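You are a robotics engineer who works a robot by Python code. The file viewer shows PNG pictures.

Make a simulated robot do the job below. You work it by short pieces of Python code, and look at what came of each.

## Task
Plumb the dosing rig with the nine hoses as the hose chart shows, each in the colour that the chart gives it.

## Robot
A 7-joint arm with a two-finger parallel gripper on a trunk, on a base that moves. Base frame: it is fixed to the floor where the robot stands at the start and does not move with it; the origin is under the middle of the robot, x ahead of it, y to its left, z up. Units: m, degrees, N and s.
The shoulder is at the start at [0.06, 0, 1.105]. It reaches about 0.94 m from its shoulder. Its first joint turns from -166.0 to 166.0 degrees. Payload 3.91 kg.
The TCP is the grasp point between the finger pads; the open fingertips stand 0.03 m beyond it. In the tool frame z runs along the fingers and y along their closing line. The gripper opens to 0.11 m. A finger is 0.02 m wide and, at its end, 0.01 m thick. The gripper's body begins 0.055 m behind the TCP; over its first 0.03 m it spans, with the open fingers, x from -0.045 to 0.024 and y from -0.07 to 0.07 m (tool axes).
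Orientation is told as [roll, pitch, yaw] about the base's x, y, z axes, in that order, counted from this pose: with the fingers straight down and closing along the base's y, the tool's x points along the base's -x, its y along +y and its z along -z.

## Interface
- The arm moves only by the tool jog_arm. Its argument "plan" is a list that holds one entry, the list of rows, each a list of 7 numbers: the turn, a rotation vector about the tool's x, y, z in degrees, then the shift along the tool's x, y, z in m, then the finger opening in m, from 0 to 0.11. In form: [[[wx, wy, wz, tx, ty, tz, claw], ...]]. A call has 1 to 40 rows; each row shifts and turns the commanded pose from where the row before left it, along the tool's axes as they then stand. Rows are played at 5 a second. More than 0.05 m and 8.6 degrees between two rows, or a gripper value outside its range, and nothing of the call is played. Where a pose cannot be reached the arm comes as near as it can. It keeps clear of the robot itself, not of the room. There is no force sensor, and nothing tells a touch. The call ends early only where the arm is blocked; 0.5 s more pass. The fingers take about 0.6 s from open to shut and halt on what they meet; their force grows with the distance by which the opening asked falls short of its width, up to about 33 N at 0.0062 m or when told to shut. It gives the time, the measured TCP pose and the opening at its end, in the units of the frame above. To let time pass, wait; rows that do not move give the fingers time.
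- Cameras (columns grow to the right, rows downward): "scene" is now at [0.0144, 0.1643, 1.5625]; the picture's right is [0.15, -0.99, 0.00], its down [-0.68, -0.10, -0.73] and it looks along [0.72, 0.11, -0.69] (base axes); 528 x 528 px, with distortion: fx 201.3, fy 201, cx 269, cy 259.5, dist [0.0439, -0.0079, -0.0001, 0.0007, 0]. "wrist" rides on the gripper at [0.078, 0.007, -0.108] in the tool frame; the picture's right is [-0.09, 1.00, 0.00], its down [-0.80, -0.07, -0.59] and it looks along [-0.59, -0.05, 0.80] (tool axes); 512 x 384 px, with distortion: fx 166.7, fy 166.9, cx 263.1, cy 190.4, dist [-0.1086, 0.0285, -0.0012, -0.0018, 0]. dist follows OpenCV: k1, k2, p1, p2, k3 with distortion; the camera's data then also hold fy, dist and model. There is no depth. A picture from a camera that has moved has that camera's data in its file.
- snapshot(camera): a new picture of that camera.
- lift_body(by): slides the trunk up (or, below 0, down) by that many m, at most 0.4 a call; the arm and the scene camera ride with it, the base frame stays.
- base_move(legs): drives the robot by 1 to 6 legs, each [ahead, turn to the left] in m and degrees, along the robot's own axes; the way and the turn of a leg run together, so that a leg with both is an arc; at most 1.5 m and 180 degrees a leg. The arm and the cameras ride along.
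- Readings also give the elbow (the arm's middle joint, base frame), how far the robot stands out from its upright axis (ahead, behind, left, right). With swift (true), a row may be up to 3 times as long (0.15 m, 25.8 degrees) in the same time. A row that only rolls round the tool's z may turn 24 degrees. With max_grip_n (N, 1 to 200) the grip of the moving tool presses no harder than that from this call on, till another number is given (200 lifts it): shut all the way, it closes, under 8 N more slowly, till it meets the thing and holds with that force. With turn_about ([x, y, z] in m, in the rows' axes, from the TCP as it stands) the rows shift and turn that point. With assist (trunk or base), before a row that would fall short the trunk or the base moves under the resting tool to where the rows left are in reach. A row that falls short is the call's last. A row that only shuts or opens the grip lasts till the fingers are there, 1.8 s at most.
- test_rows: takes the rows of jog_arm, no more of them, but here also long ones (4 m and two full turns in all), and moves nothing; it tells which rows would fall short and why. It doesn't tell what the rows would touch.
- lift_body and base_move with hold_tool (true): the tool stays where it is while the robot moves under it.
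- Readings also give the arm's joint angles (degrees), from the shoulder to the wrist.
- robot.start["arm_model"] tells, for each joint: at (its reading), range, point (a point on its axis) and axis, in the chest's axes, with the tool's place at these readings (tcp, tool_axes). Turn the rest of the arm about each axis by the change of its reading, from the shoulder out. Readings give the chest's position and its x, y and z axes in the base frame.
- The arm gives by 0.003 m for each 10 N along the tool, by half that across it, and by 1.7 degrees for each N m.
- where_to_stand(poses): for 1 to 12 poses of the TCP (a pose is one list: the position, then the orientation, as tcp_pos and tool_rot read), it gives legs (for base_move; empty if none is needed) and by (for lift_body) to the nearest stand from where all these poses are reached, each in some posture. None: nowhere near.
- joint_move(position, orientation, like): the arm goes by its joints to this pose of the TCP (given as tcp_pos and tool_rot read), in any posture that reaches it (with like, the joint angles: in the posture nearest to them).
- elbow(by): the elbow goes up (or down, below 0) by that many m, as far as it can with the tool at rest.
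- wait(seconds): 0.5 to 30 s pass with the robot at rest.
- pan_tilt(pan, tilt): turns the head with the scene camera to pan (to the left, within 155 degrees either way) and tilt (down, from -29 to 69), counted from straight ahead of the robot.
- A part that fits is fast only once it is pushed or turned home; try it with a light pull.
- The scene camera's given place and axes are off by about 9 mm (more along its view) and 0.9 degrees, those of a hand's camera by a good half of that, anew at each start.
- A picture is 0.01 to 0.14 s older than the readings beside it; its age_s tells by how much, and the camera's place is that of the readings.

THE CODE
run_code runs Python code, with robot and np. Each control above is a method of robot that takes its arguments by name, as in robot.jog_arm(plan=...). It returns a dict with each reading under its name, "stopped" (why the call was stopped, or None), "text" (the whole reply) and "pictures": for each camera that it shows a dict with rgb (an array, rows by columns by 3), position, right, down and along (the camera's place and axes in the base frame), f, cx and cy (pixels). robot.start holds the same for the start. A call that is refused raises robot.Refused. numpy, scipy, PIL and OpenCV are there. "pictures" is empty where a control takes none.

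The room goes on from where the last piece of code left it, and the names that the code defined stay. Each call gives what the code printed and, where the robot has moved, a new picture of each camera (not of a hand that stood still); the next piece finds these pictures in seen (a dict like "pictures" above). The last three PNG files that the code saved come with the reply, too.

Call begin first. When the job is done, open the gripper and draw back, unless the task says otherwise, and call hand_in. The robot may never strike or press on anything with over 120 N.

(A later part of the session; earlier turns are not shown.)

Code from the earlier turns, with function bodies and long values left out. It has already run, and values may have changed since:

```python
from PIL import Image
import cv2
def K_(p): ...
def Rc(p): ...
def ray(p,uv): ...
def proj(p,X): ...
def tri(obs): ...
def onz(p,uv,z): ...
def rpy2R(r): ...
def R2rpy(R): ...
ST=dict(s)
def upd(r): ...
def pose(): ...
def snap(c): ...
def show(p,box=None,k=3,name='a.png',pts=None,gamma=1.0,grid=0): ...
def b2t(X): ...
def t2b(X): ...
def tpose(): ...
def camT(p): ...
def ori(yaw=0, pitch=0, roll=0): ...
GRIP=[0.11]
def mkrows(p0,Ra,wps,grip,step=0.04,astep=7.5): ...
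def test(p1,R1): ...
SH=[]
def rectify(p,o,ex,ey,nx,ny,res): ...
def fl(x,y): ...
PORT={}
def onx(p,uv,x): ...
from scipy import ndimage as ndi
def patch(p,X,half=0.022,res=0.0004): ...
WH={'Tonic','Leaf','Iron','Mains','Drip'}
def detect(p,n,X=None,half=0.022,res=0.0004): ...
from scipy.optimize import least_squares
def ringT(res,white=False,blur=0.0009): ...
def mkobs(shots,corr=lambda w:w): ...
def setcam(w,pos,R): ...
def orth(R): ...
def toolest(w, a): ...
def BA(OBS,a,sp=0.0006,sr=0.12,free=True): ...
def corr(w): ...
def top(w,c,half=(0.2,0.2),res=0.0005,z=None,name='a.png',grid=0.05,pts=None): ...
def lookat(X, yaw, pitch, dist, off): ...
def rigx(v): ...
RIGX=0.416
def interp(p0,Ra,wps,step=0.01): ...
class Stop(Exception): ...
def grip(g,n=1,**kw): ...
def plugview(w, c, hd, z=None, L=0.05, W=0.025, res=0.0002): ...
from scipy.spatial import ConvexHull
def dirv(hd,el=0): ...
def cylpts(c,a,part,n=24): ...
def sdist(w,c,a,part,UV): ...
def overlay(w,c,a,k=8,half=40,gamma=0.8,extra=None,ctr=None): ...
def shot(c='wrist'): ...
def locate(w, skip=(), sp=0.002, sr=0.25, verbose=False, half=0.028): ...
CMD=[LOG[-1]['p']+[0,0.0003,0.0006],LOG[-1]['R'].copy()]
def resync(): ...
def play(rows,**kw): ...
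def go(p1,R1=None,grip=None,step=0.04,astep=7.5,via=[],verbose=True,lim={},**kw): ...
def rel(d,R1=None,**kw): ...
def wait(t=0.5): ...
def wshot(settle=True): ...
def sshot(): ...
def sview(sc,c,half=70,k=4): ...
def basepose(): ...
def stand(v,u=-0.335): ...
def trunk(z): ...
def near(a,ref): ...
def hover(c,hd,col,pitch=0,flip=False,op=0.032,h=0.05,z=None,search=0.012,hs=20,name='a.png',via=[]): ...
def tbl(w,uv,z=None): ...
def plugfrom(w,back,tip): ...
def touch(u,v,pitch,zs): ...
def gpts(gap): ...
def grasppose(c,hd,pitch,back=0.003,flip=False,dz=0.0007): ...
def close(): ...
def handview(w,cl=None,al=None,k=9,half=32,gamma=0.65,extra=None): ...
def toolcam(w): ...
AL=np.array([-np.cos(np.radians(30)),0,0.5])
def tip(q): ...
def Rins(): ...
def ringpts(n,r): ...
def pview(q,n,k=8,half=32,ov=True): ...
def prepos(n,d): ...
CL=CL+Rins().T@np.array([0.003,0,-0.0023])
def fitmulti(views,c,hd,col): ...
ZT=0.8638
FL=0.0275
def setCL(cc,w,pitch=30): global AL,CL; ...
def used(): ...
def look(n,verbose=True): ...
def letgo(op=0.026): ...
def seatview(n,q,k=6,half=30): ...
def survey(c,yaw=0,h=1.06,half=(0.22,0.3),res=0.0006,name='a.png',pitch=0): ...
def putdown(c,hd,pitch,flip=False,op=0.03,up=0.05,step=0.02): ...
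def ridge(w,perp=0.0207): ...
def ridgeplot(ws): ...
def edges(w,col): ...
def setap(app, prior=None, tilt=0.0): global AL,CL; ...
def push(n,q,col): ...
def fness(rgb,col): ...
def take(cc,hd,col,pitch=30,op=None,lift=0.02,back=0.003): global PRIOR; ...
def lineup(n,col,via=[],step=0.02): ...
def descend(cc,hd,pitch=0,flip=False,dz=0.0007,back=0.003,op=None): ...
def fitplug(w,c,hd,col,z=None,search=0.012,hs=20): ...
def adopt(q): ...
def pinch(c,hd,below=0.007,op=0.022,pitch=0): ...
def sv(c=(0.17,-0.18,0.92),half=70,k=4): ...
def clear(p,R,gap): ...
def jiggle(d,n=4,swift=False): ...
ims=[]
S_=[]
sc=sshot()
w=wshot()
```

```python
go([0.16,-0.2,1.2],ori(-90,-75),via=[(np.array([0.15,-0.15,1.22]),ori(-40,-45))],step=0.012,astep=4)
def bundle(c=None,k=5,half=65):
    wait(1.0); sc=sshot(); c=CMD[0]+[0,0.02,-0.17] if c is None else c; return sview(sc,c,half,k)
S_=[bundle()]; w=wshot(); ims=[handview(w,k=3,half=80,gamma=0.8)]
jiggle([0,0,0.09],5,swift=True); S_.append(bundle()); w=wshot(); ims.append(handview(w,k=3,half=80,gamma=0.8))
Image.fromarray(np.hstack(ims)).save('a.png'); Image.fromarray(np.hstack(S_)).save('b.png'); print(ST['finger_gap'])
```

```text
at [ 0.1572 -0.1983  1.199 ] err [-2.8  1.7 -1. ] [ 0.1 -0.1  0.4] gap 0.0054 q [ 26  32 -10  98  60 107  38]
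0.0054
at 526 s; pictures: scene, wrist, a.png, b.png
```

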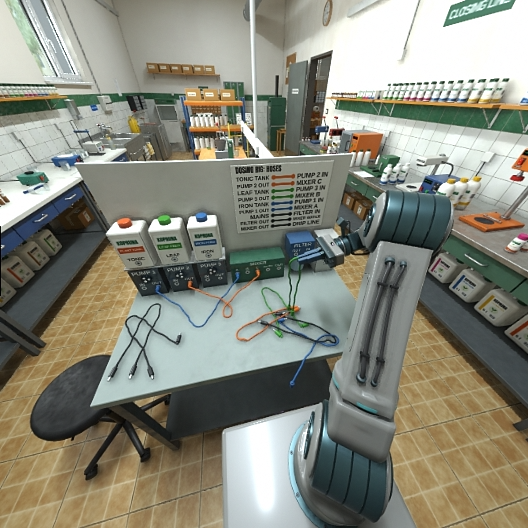

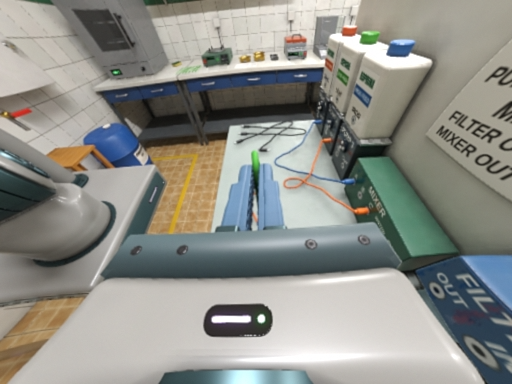

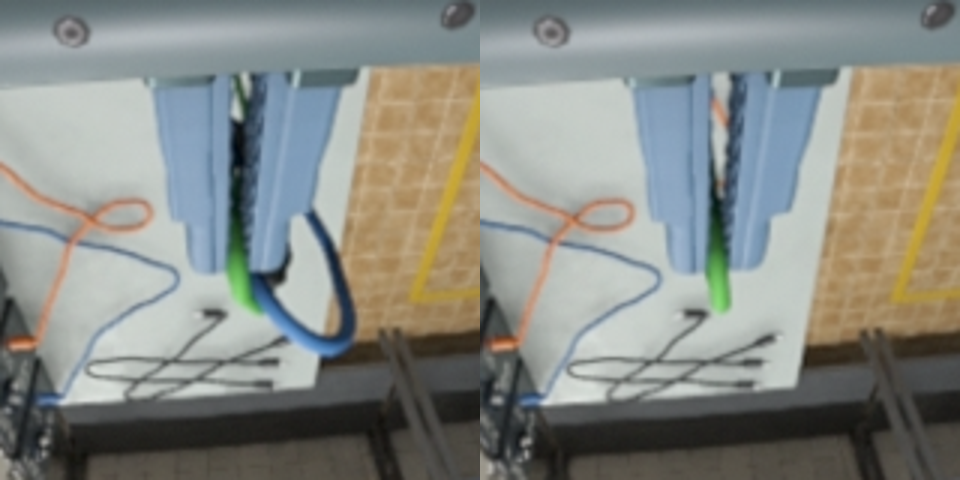

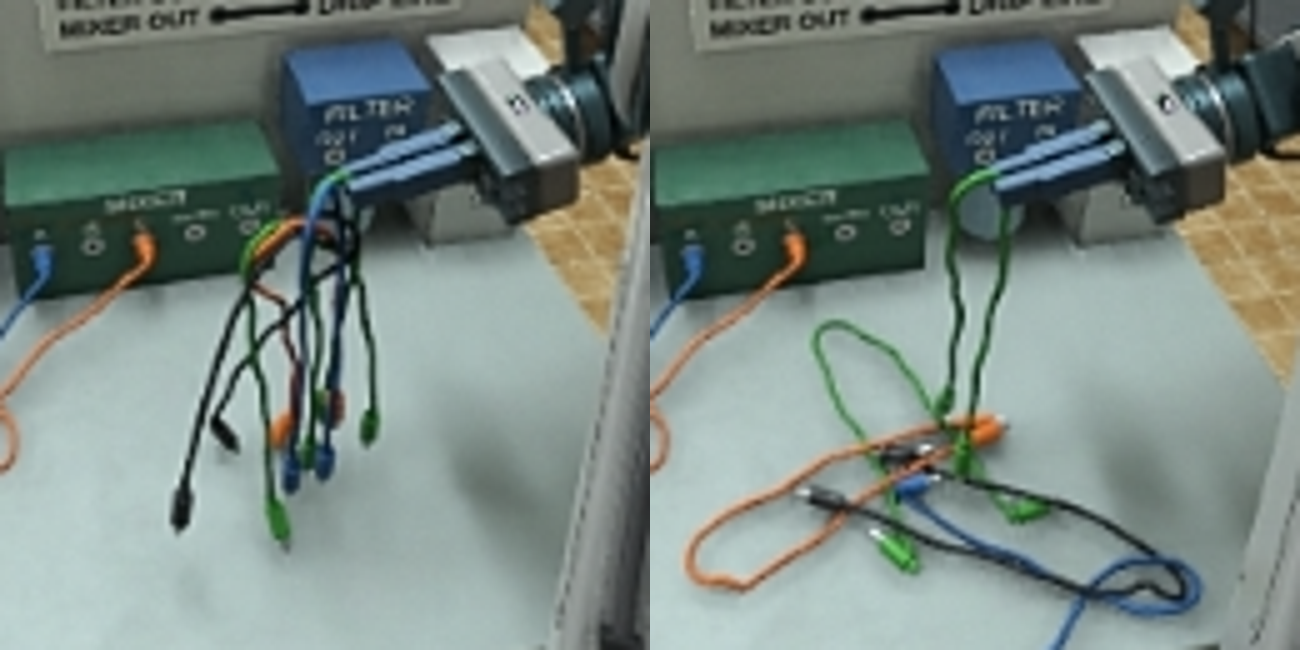

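```python
go([0.12,0.02,1.27],step=0.02)
wait(); sc=sshot(); top(sc,(0.17,0.0),(0.27,0.52),0.0008,name='a.png')
```

```text
at [0.1206 0.019  1.27  ] err [ 0.6 -1.   0. ] [ 0.  -0.2 -0. ] gap 0.0054 q [ 18  11   9 118  72  86  50]
at 532 s; pictures: scene, wrist, a.png
```

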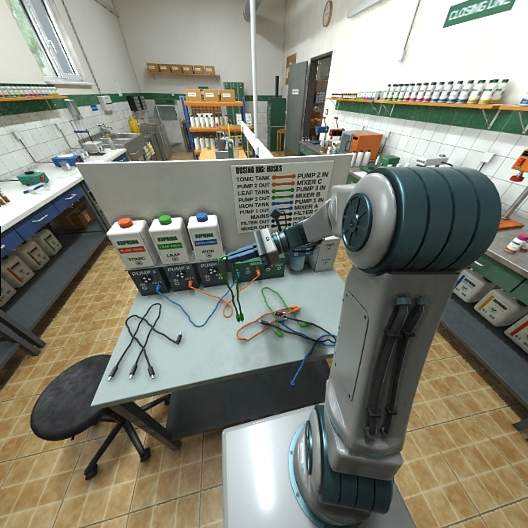

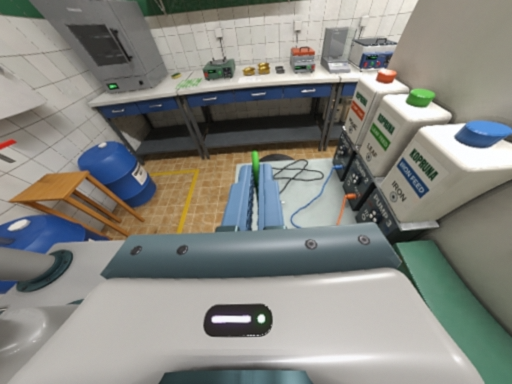

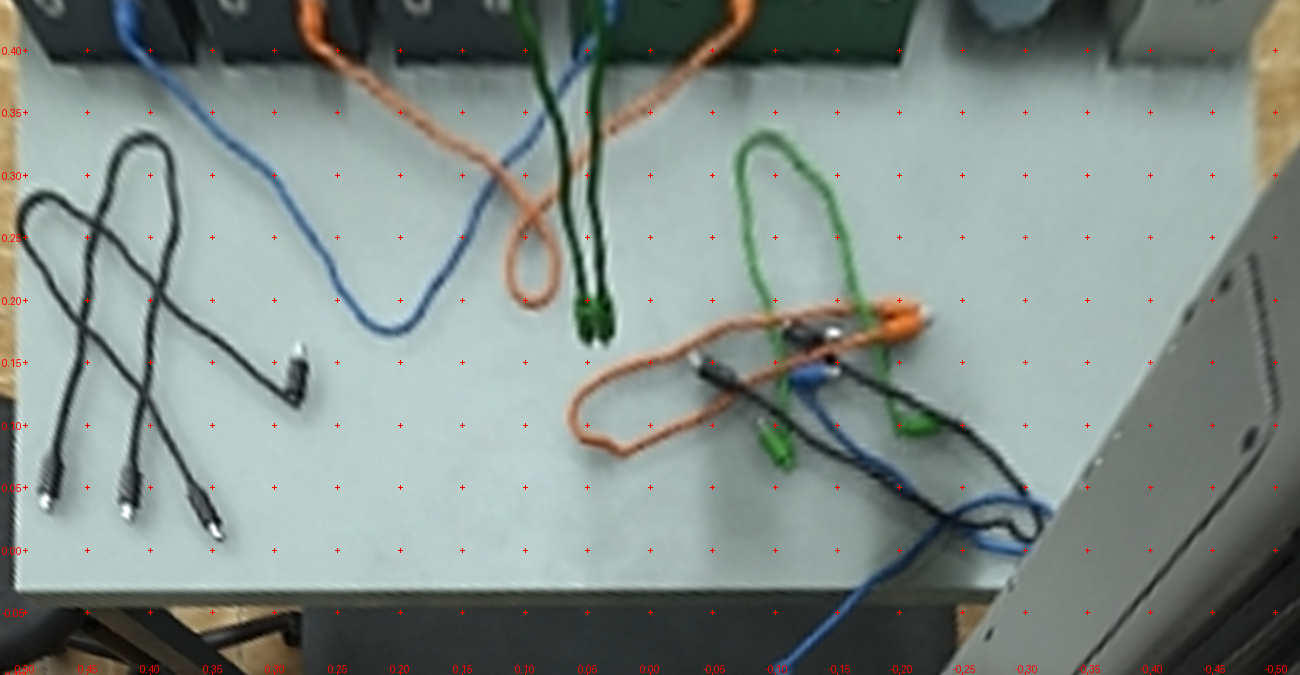

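```python
go([0.075,0.02,1.2],ori(-90,-75),step=0.015); wait(1)
go([0.075,0.29,0.935],ori(-90,-5),via=[(np.array([0.075,0.08,1.15]),ori(-90,-65)),(np.array([0.075,0.2,1.05]),ori(-90,-35))],step=0.015,astep=4)
wait(); sc=sshot(); top(sc,(0.14,0.1),(0.2,0.35),0.001,name='a.png')
```

```text
at [0.0739 0.0222 1.2014] err [-1.1  2.2  1.4] [ 0.  -0.3 -0.1] gap 0.0054 q [ 19  13   8 130  72  82  36]
at [0.0753 0.2915 0.9353] err [0.3 1.5 0.3] [ 0.  -0.2  0.1] gap 0.0054 q [-55  44 -15 101  26  35 114]
at 543 s; pictures: scene, wrist, a.png
```

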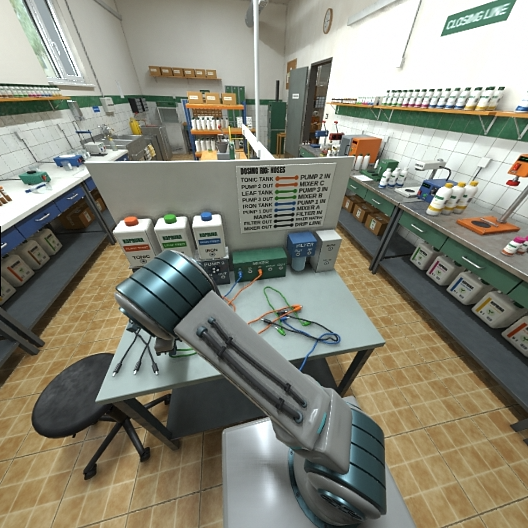

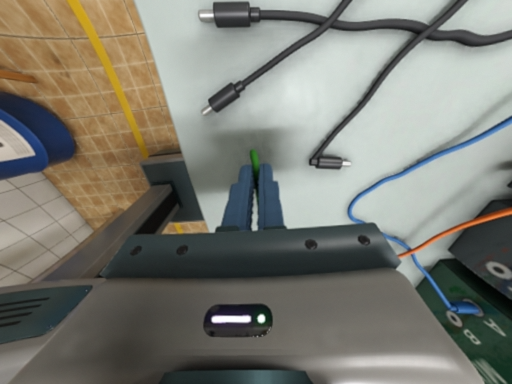

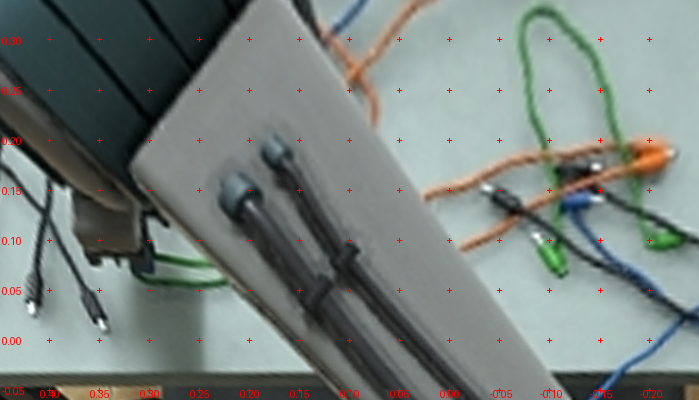

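```python
grip(0.04); rel([0,0,0.08],verbose=False)
go([0.12,0.1,1.08],ori(0,0),grip=0.11); w=wshot(); top(w,(0.12,0.12),(0.14,0.25),0.0006,name='a.png')
w=survey((0.12,-0.17),h=1.03,half=(0.2,0.27),res=0.0004,name='b.png')
```

```text
gap 0.0403
at [0.119  0.1032 1.0811] err [-1.   3.2  1.1] [ 0.  -0.3  0.2] gap 0.1099 q [-28  21  -4 111   3  48  23]
at 551 s; pictures: scene, wrist, a.png, b.png
```

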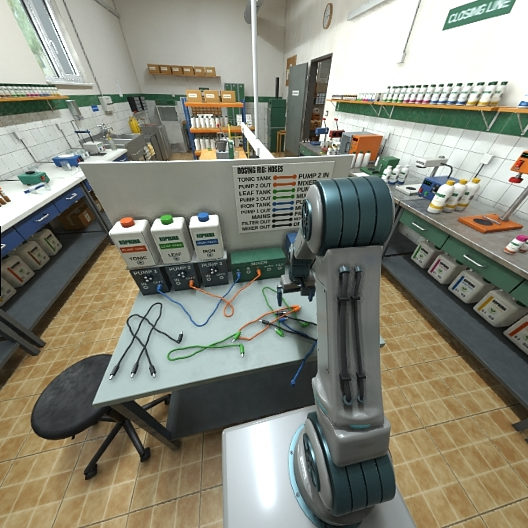

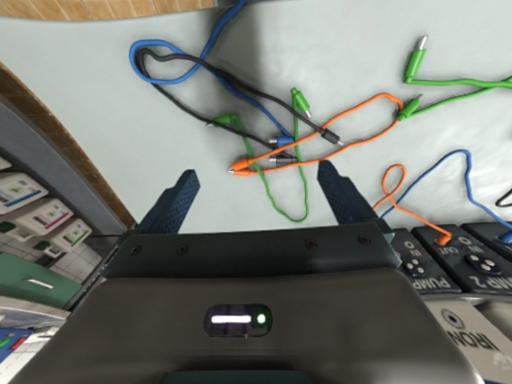

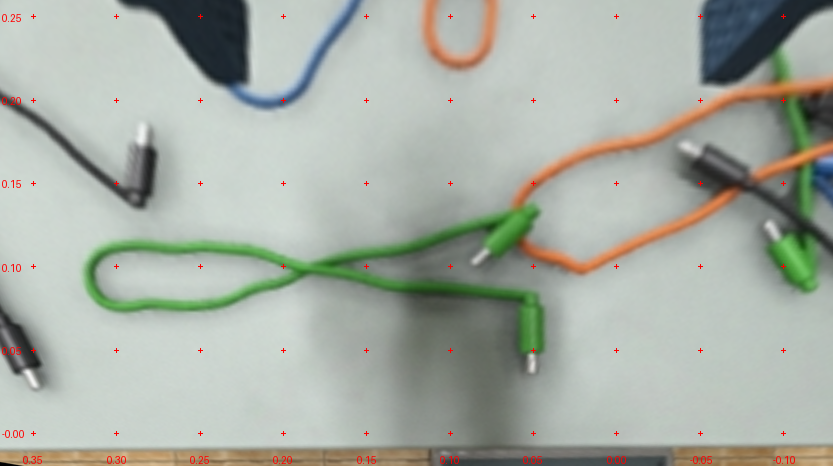

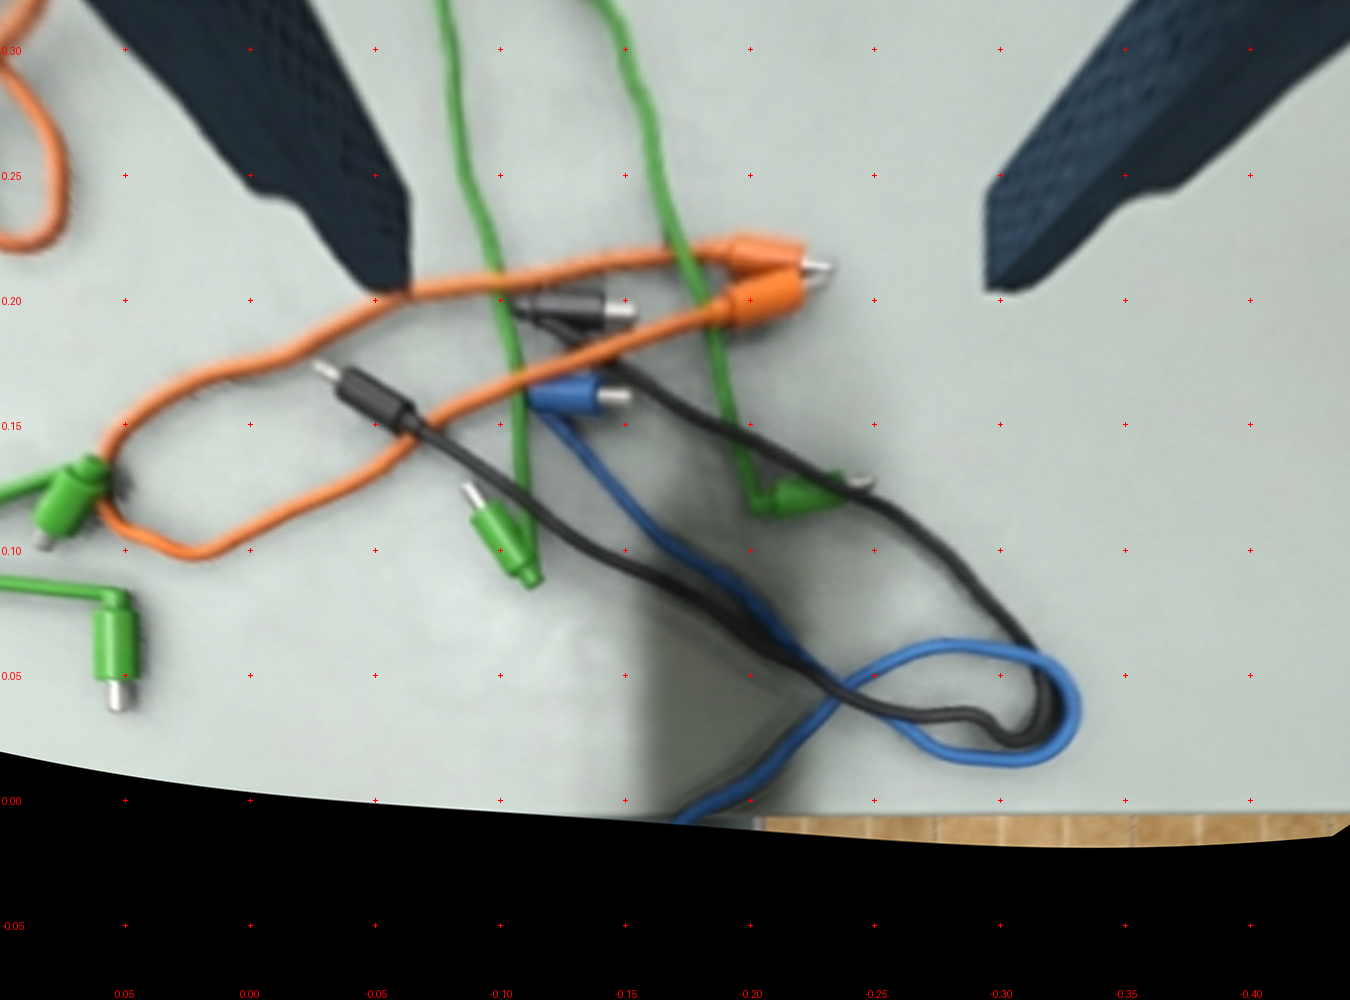

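```python
go([0.062,-0.28,0.96],ori(-90,0),grip=0.02); w=wshot(); top(w,(0.06,-0.28),(0.06,0.08),0.0003,z=0.876,name='a.png',grid=0.02)
```

```text
at [ 0.0625 -0.2799  0.96  ] err [0.5 0.1 0. ] [ 0.2 -0.2 -0. ] gap 0.02 q [  4  29 -26 129  30  27  37]
at 554 s; pictures: scene, wrist, a.png
```

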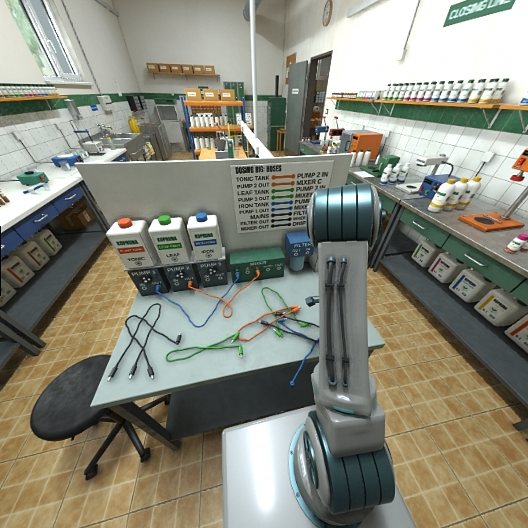

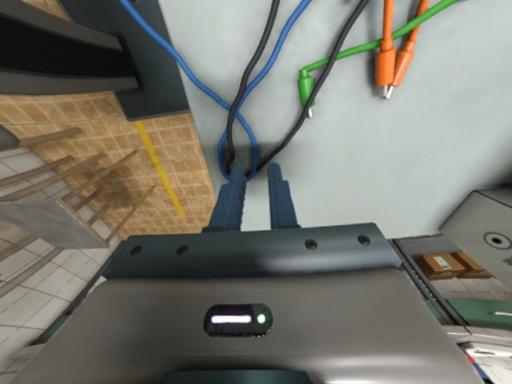

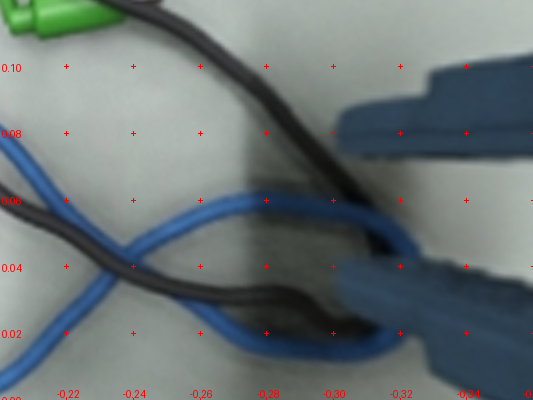

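```python
w=pinch([0.058,-0.273,0.873],-87,below=0.007,op=0.018)
upd(robot.pan_tilt(pan=-22,tilt=45)); S_=[]
for P,R_ in (([0.085,-0.36,0.95],ori(-87,10)),([0.14,-0.46,1.04],ori(-80,25)),([0.2,-0.5,1.17],ori(-70,45))):
    go(P,R_,step=0.012,astep=3); w=wshot(); S_.append(np.array(show(w,(96,0,416,230),1.7,None).rotate(180)))
Image.fromarray(np.hstack(S_)).save('a.png')
```

```text
at [ 0.0594 -0.2725  0.8921] err [ 1.4  0.5 -1.4] [ 0.  -0.1 -0.1] gap 0.0179 q [ 13  38 -15 129  36  16  29]
gap 0.0051
at [ 0.0856 -0.3581  0.9495] err [ 0.6  1.9 -0.5] [-0.3 -0.2 -0. ] gap 0.0051 q [  5  36 -31 122  26  22  34]
at [ 0.141  -0.4595  1.0399] err [ 1.   0.5 -0.1] [ 0.  -0.2  0.1] gap 0.0051 q [  0  37 -44 108  18  26  32]
at [ 0.1995 -0.4999  1.1712] err [-0.5  0.1  1.2] [ 0.3 -0.1  0.2] gap 0.0051 q [-10  35 -57 100   8  20  33]
at 569 s; pictures: scene, wrist, a.png
```

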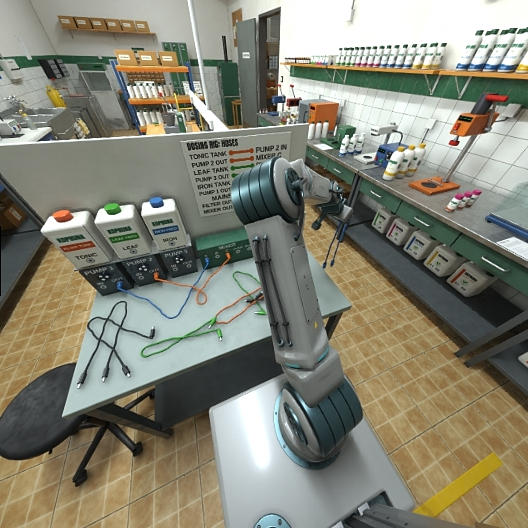

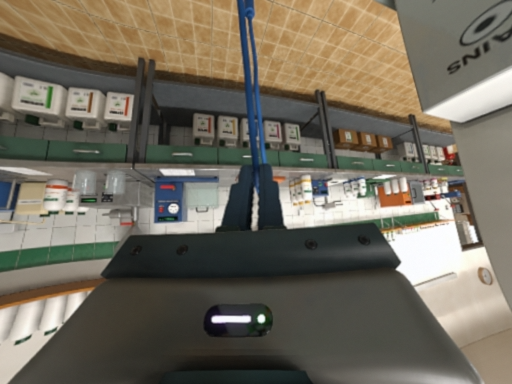

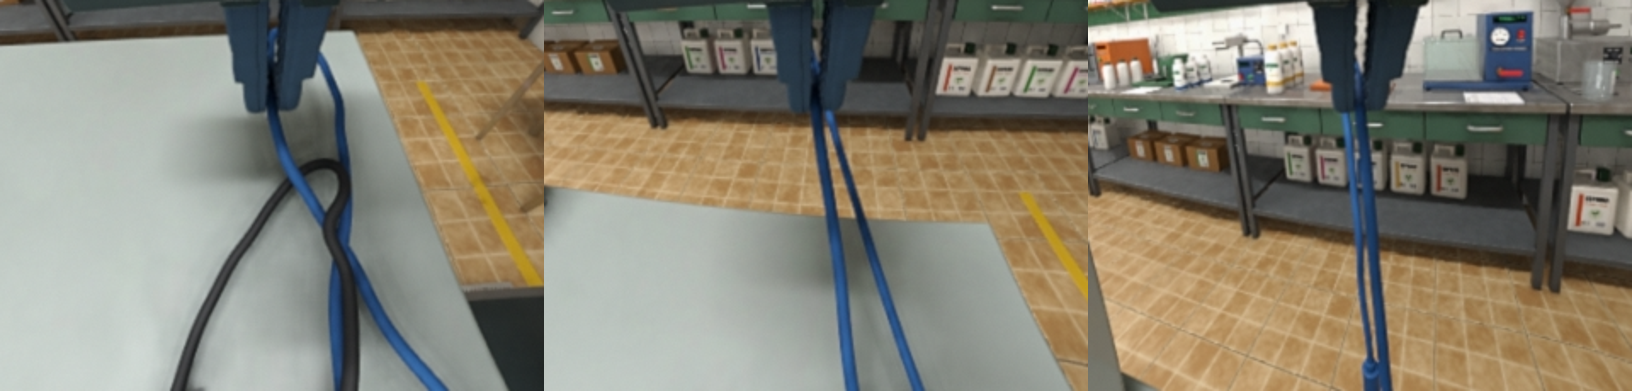

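```python
go([0.05,-0.41,1.22],ori(0,45),via=[(np.array([0.18,-0.47,1.24]),ori(-50,45))],step=0.02,astep=4); wait(1.5)
go([0.33,-0.42,0.905],ori(0,5),via=[(np.array([0.08,-0.41,1.16]),ori(0,45)),(np.array([0.17,-0.415,1.09]),ori(0,35)),(np.array([0.28,-0.42,0.98]),ori(0,15))],step=0.015,astep=4)
grip(0.04); rel([-0.02,0,0.08],verbose=False)
w=survey((0.2,-0.27),h=1.08,half=(0.22,0.27),res=0.0006)
```

```text
at [ 0.0495 -0.4095  1.2195] err [-0.5  0.5 -0.5] [ 0.1 -0.2  0.1] gap 0.0051 q [ 41   0 -18 124  59  46 -98]
at [ 0.3322 -0.4199  0.9066] err [2.2 0.1 1.6] [ 0.1 -0.4  0.1] gap 0.0051 q [ 15  67 -28  60  35  55 -45]
gap 0.0401
at 587 s; pictures: scene, wrist, a.png
```

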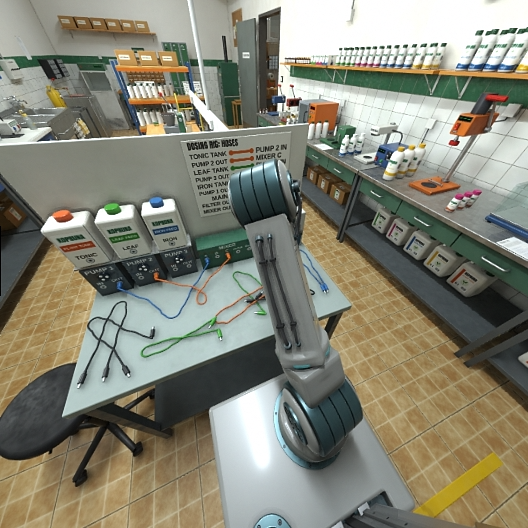

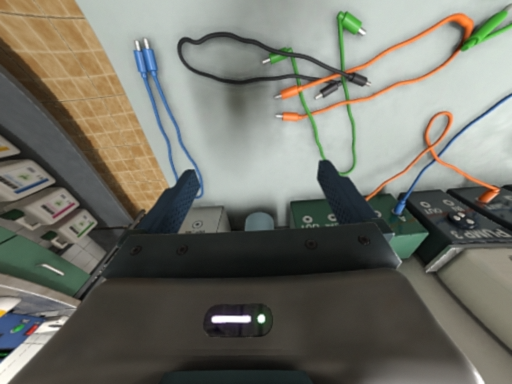

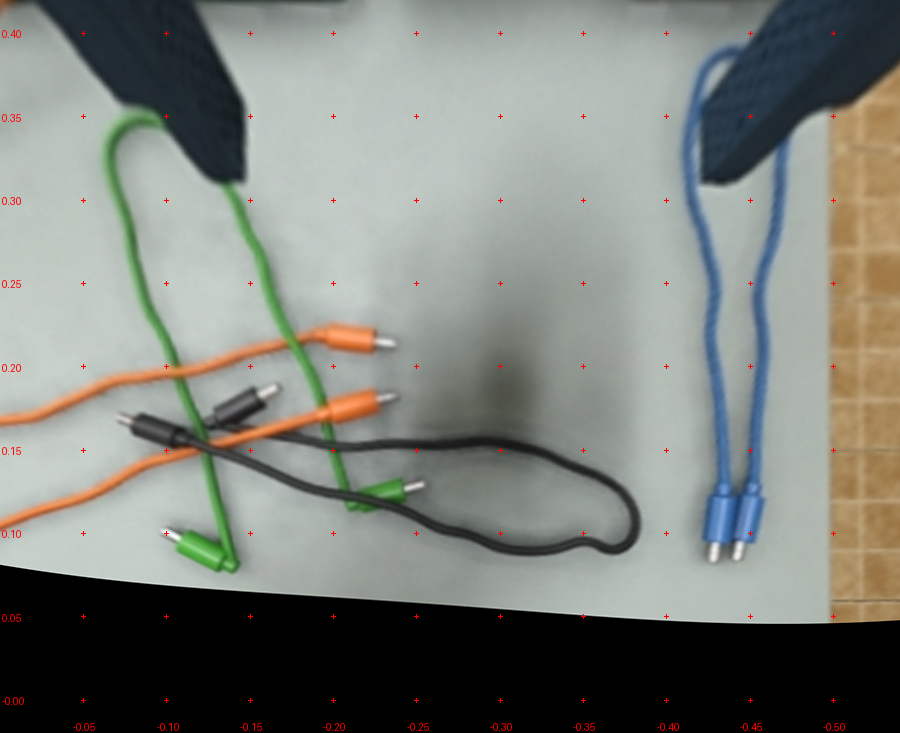

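```python
def findhose(c,hd,col,z=None,h=0.96):
    # look from above and centre on the hose near c
    z=ZT+0.004 if z is None else z
    go([c[0],c[1],h],ori(hd,0),grip=0.03,verbose=False); w=wshot(); wf=dict(w); wf['rgb']=fness(w['rgb'],col).astype(np.float32)
    a=dirv(hd);l=np.array([-a[1],a[0],0]); c=np.array([c[0],c[1],z]); I=rectify(wf,c-0.01*a-0.015*l,a,l,41,61,0.0005)
    ys=[]
    for sl in (slice(0,14),slice(27,41)):
        pr=ndi.uniform_filter1d(I[:,sl].mean(1),12); ys.append(pr.argmax()*0.0005-0.015)
    c2=c+np.mean(ys)*l; hd2=hd+np.degrees(np.arctan2(ys[1]-ys[0],0.0135)); print('hose',c2,round(hd2,1))
    top(w,c2,(0.05,0.06),0.0003,z=z,name='a.png',grid=0.02,pts=[c2,c2+0.01*dirv(hd2),c2-0.01*dirv(hd2)]); return c2,hd2
c2,h2=findhose([0.148,-0.33],70,'k')
w=pinch(c2,h2,op=0.022)
go([0.13,-0.43,0.98],ori(h2,-15),step=0.012,astep=3)
go([0.16,-0.36,1.2],ori(40,-25),step=0.015,astep=3)
go([0.30,-0.28,1.23],ori(0,-10),step=0.015,astep=3); wait(1)
upd(robot.pan_tilt(pan=-22,tilt=42)); Image.fromarray(sv((0.2,-0.25,1.0),80,4)).save('b.png')
```

```text
hose [ 0.1452 -0.329   0.8678] 65.8
at [ 0.1455 -0.3281  0.8932] err [0.3 0.9 1.4] [ 0.  -0.  -0.2] gap 0.0226 q [  17   45  -13  110   21   27 -110]
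gap 0.0049
at [ 0.1311 -0.4292  0.9806] err [1.1 0.8 0.6] [ 0.3 -0.  -0. ] gap 0.0049 q [  10   41  -30  104    8   37 -105]
at [ 0.1592 -0.36    1.2002] err [-0.8  0.   0.2] [-0.1 -0.1 -0.2] gap 0.0049 q [-10  33 -48  84   0  80 -73]
at [ 0.2995 -0.28    1.2301] err [-0.5  0.   0.1] [ 0.5 -0.2  0.1] gap 0.0049 q [  0  48 -43  47  27 102 -30]
at 606 s; pictures: scene, wrist, a.png, b.png
```

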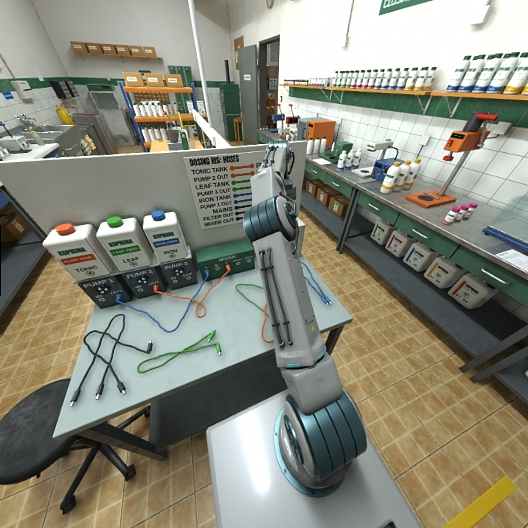

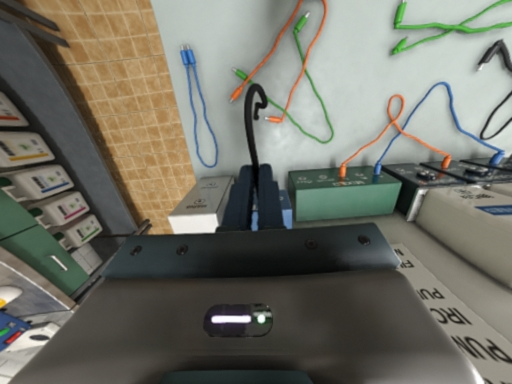

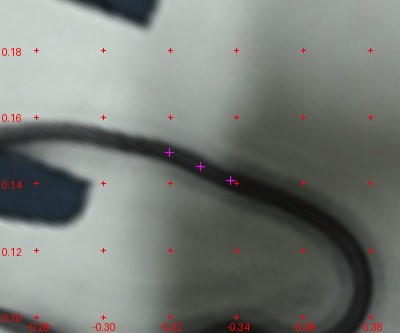

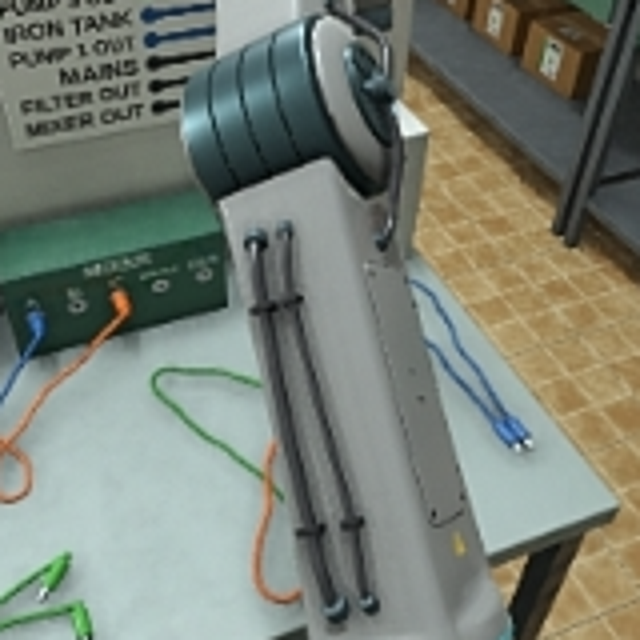

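```python
go([0.12,-0.2,1.26],ori(0,-10),step=0.02); w=wshot(); top(w,(0.17,-0.2),(0.22,0.3),0.0006,name='a.png')
go([0.10,-0.02,1.26],ori(20,-10),step=0.02); upd(robot.pan_tilt(pan=-10,tilt=42)); Image.fromarray(sv((0.15,-0.05,1.05),80,4)).save('b.png')
```

```text
at [ 0.118  -0.2003  1.259 ] err [-2.  -0.3 -1. ] [-0.1 -0.4  0.2] gap 0.0049 q [-34  14 -55  96   8  85 -22]
at [ 0.0991 -0.0183  1.2608] err [-0.9  1.7  0.8] [ 0.1 -0.3  0.1] gap 0.0049 q [-51  10 -47  98   6  84 -16]
at 616 s; pictures: scene, wrist, a.png, b.png
```

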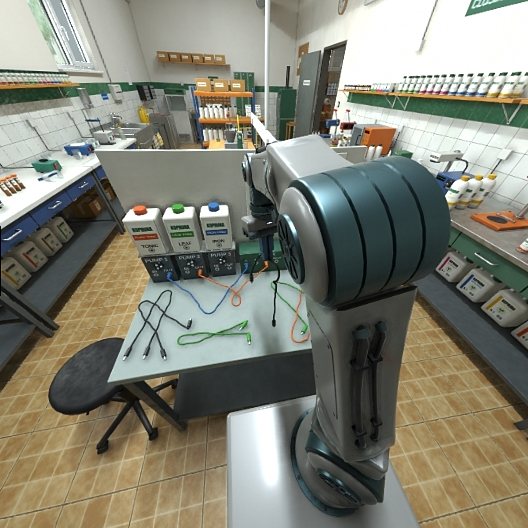

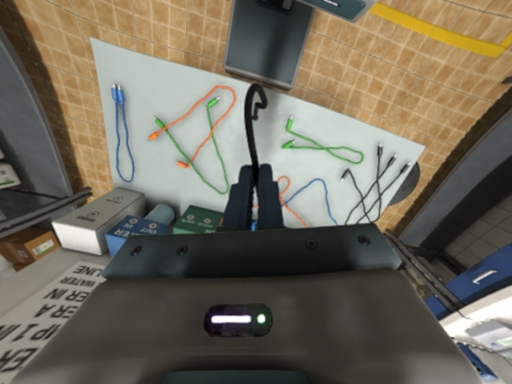

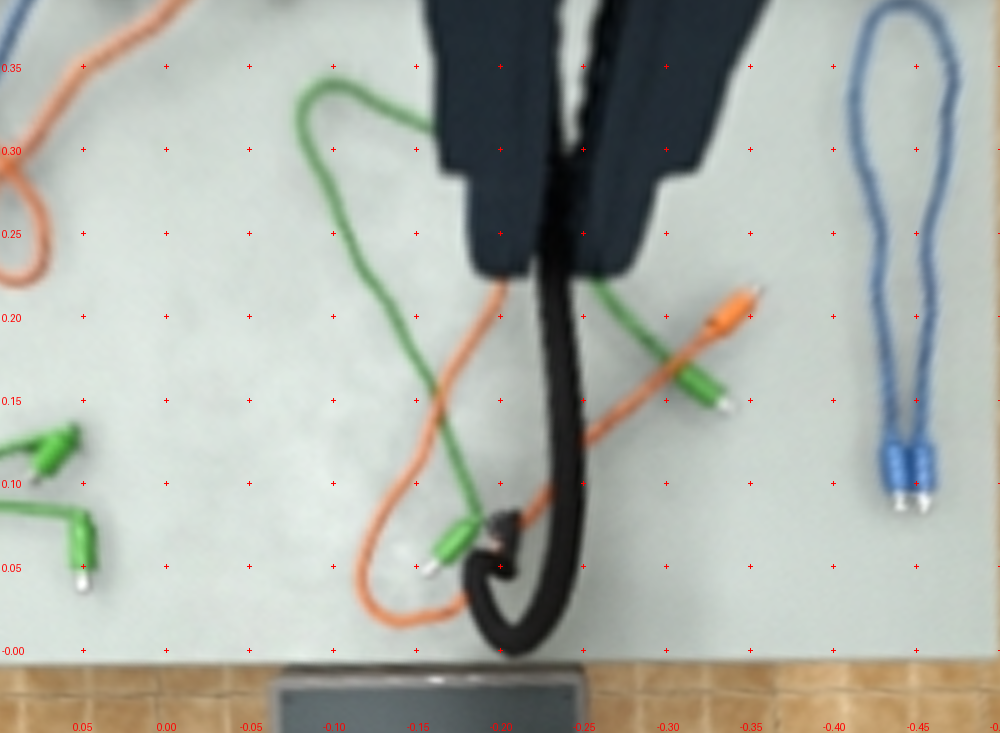

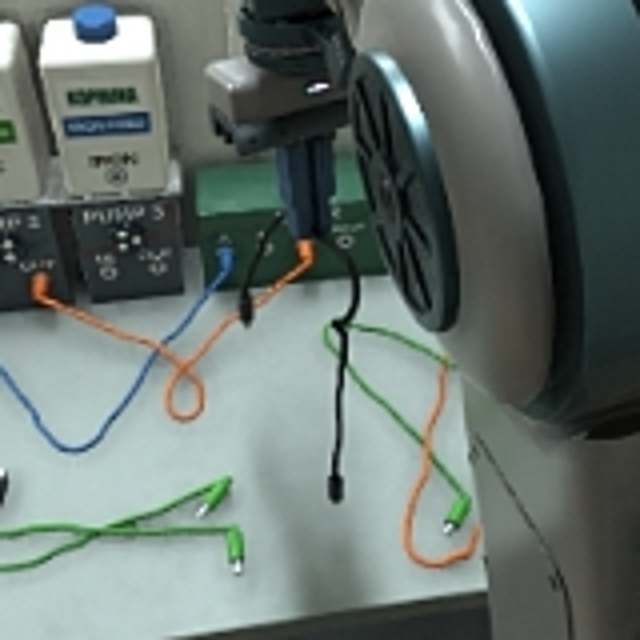

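```python
try: upd(robot.elbow(by=0.05)); print(ST['joint angles'],ST['elbow'])
except Exception as e: print(e)
go([0.28,-0.30,1.2],ori(-60,-50),via=[(np.array([0.14,-0.15,1.26]),ori(-40,-40))],step=0.02,astep=4); wait(1)
upd(robot.pan_tilt(pan=-22,tilt=42)); Image.fromarray(sv((0.25,-0.27,1.0),70,5)).save('b.png')
```

```text
[-50.9, 10.5, -46.7, 98.1, 6.1, 84.0, -16.2] [0.3031, 0.0405, 1.5192]
Traceback (most recent call last):
  File "code70", line 4, in <module>
    go([0.28,-0.30,1.2],ori(-60,-50),via=[(np.array([0.14,-0.15,1.26]),ori(-40,-40))],step=0.02,astep=4); wait(1)
    ~~^^^^^^^^^^^^^^^^^^^^^^^^^^^^^^^^^^^^^^^^^^^^^^^^^^^^^^^^^^^^^^^^^^^^^^^^^^^^^^^^^^^^^^^^^^^^^^^^^^
  File "code18", line 29, in go
    if 'every row is in reach' not in t: raise Stop(t)
                                         ^^^^^^^^^^^^^
Stop: would fall short: row 9, 10 (row 9: joint 6 at its end (1 is at the shoulder); short by 0.043 m and 5.0 degrees; no clear posture reaches the last pose from here; it does with the base 0.1 m ahead and 0.0 to the left; it does with the tool turned by [15.0, -12.0, -23.0] degrees about the base axes; with assist the robot looks for a place from which the rows are in reach)
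at 617 s; pictures: scene, wrist
```

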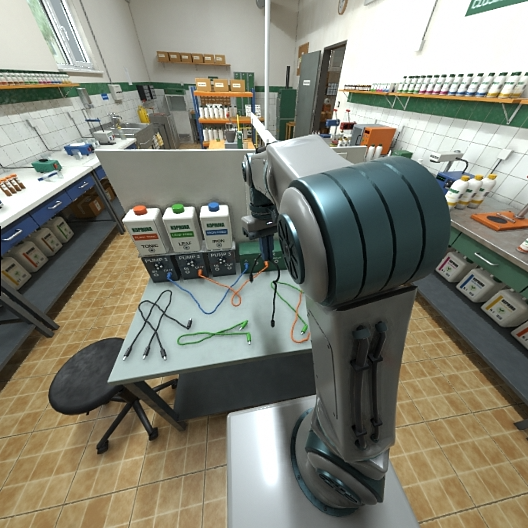

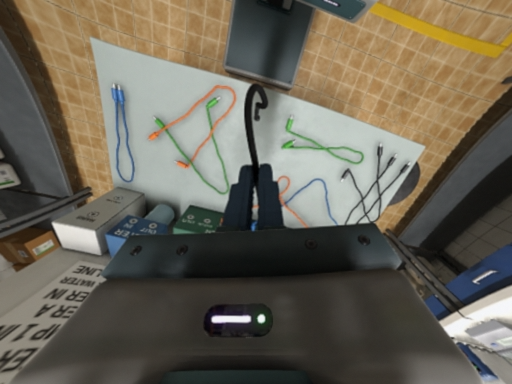

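```python
go([0.30,-0.33,1.21],ori(90,-60),via=[(np.array([0.14,-0.2,1.26]),ori(70,-40))],step=0.02,astep=4); wait(1)
w=wshot()
go([0.09,-0.33,0.93],ori(5,-5),via=[(np.array([0.32,-0.33,1.16]),ori(90,-60)),(np.array([0.26,-0.33,1.1]),ori(60,-50)),(np.array([0.16,-0.33,1.02]),ori(20,-25))],step=0.015,astep=4)
w=wshot(); show(w,(96,0,416,230),2.5,None).rotate(180).save('b.png')
```

```text
at [ 0.3012 -0.3285  1.211 ] err [1.2 1.5 1. ] [ 0.2 -0.3 -0.2] gap 0.0049 q [-22  42 -44  80 -36  59 -82]
at [ 0.092  -0.3299  0.931 ] err [2.  0.1 1. ] [-0.   0.1 -0. ] gap 0.0049 q [  7  40 -28 117  27  34 -58]
at 633 s; pictures: scene, wrist, b.png
```

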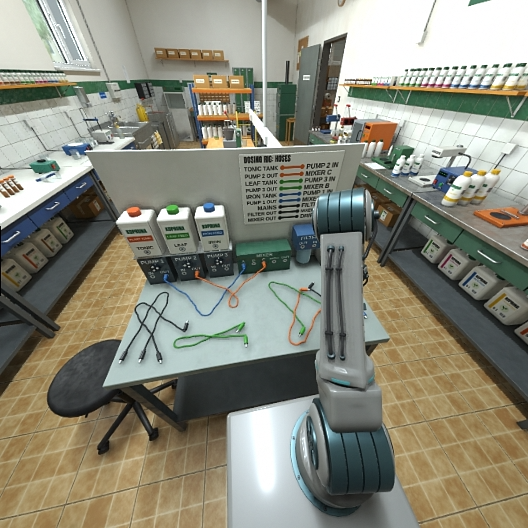

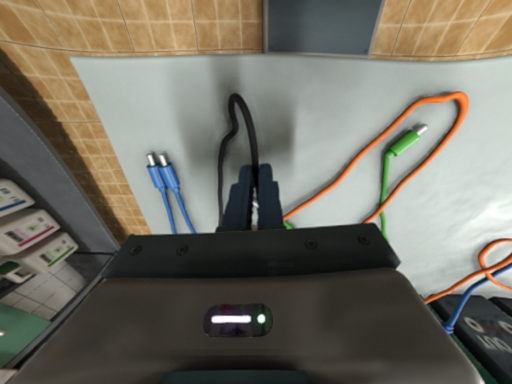

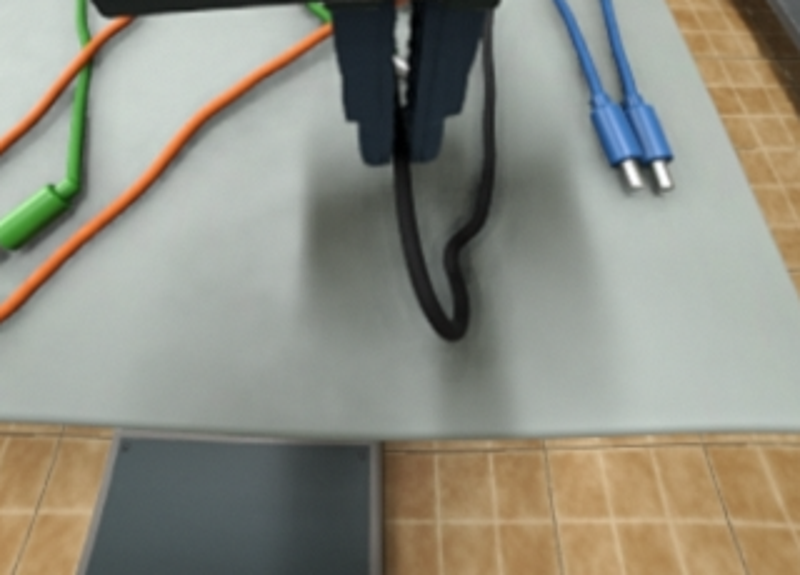

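```python
rel([0,0,-0.015],verbose=False); grip(0.04); rel([0,0,0.09],verbose=False); trunk(1.02)
go([0.30,-0.29,1.02],ori(0,15),grip=0.11); w=wshot(); q=locate(w,skip=used(),verbose=True); adopt(q); top(q,(0.29,-0.29),(0.13,0.2),0.0005,name='a.png')
```

```text
gap 0.04
chest z 1.0186 tcp [ 0.0905 -0.3297  1.0067]
at [ 0.3026 -0.2905  1.0191] err [ 2.6 -0.5 -0.9] [ 0.2 -0.  -0.4] gap 0.11 q [ -2  34 -33  83  29  56 -37]
located on ['B', 'W'] dx [ 0.23  0.75  0.15 -0.07 -0.01  0.03] rms 0.007
cmd corrected by [ 0.1  0.1 -0.9] [ 0.07  0.01 -0.35]
at 641 s; pictures: scene, wrist, a.png
```

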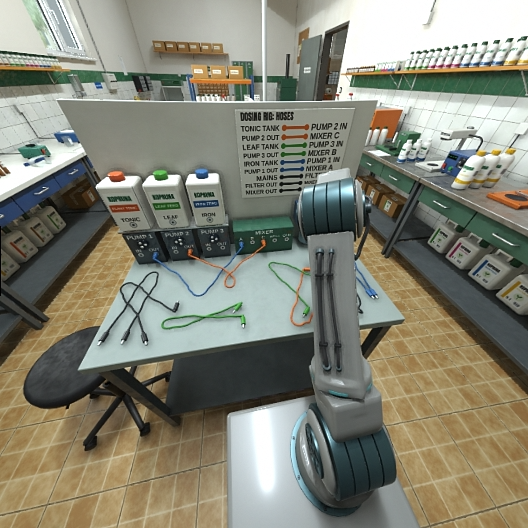

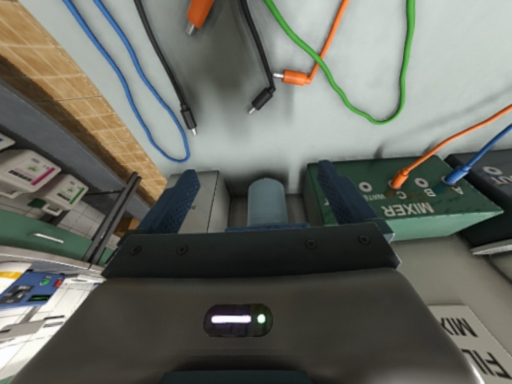

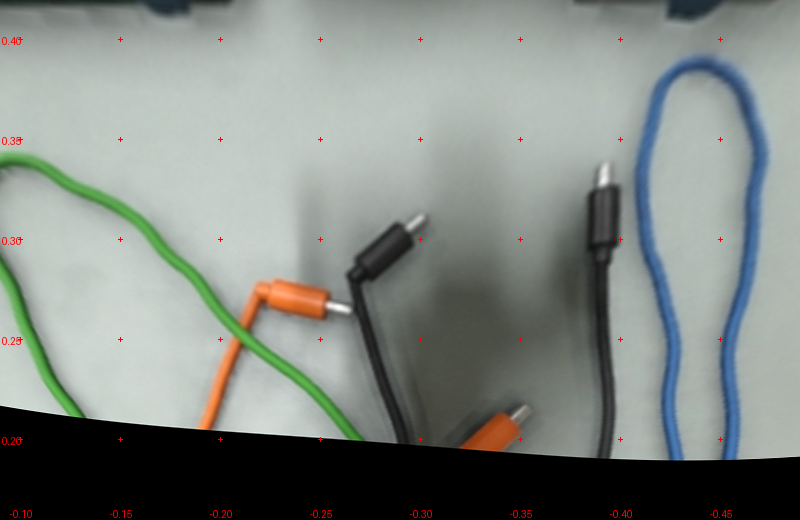

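```python
def handmask(w,plug=True):
    t=toolcam(w); M=np.zeros((384*2,512*2),np.uint8); g=w['gap']/2
    for s_ in(-1,1):
        for (z0,z1,th,xw) in((-0.06,0.013,0.0135,0.012),(0.0,FL,0.0105,0.0105)):
            P=proj(t,np.array([[x,s_*(g+y),z] for x in(-xw,xw) for y in(0,th) for z in(z0,z1)])); cv2.fillConvexPoly(M,np.round((P[ConvexHull(P).vertices]+.25)*2).astype(np.int32),1)
    if plug:
        for part in('barrel','relief','stem'):
            P=proj(t,cylpts(CL,AL,part)); cv2.fillConvexPoly(M,np.round((P[ConvexHull(P).vertices]+.25)*2).astype(np.int32),1)
    M=cv2.dilate(M,np.ones((5,5),np.uint8)); M=cv2.resize(M.astype(np.float32),(512,384),interpolation=cv2.INTER_AREA)
    U,V_=np.meshgrid(np.arange(512),np.arange(384)); M[(V_>233-(U-130)*0.041-2)&(U>95)&(U<405)]=1
    return M
_RT={}
def ringfun(white):
    if white not in _RT:
        T=ringT(0.0001,white); h=T.shape[0]//2; _RT[white]=(np.arange(h+1)*0.0001,T[h,h:])
    return _RT[white]
def detect_masked(w,n,M):
    res=0.0004;half=0.018; a=patch(w,PORT[n],half,res).astype(float).mean(2)/255; wm=dict(w); wm['rgb']=M; m=patch(wm,PORT[n],half,res)<0.1
    k=a.shape[0]; J,I=np.mgrid[:k,:k]; Y=half-I*res; Z=half-J*res; sel=m&(np.hypot(Y,Z)<0.0125)
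    if sel.sum()<0.3*np.pi*(0.0125/res)**2: return None,0
    rr,T=ringfun(n in WH); y,z,v=Y[sel],Z[sel],a[sel]
    def f(x):
        t=np.interp(np.hypot(y-x[0]*1e-3,z-x[1]*1e-3),rr,T); A=np.c_[t,t*z*100,t*y*100,np.ones_like(t)]; return A@np.linalg.lstsq(A,v,rcond=None)[0]-v
    S=min((least_squares(f,np.array(x0,float),diff_step=None,jac='3-point') for x0 in((0.01,0.01),(1.5,0.01),(-1.5,0.01),(0.01,1.5),(0.01,-1.5))),key=lambda S:S.cost)
    return proj(w,PORT[n]+[0,S.x[0]*1e-3,S.x[1]*1e-3]),np.sqrt(max(0,1-S.fun.var()/v.var()))
# test on earlier line-up pictures
for n in ('P1out','A','P2out','C'):
    for x in [x for x in SH if x['cam']=='wrist' and 0.012<x['gap']<0.0145 and abs(x['tp'][1]-PORT[n][1])<0.004 and abs(x['tp'][2]-PORT[n][2]-0.02)<0.006 and x['tp'][0]<0.36][:1]:
        q=locate(corr(x),skip=(n,)+used(),half=0.022); uv,sc=detect_masked(q,n,handmask(q)); print(n,len(q['ob']),round(sc,3),(onx(q,uv,PORT[n][0])-PORT[n])*1e3)
w,cc,hd=hover([0.293,-0.282],-50,'k',pitch=30,h=0.04,op=0.028)
```

```text
P1out 4 0.992 [ 0.     -0.1693  0.0502]
A 5 0.99 [ 0.     -0.3027  0.035 ]
P2out 4 0.992 [ 0.     -0.3118  0.0825]
C 4 0.988 [ 0.     -0.3077 -0.098 ]
at [ 0.2829 -0.2713  0.9314] err [-0.3 -1.  -0.7] [-0.2  0.1 -0.1] gap 0.0279 q [-29  44 -55 102  34  27  14]
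plug [ 0.2909 -0.2807  0.8708] -50.0 q 0.67
at 643 s; pictures: scene, wrist, a.png
```

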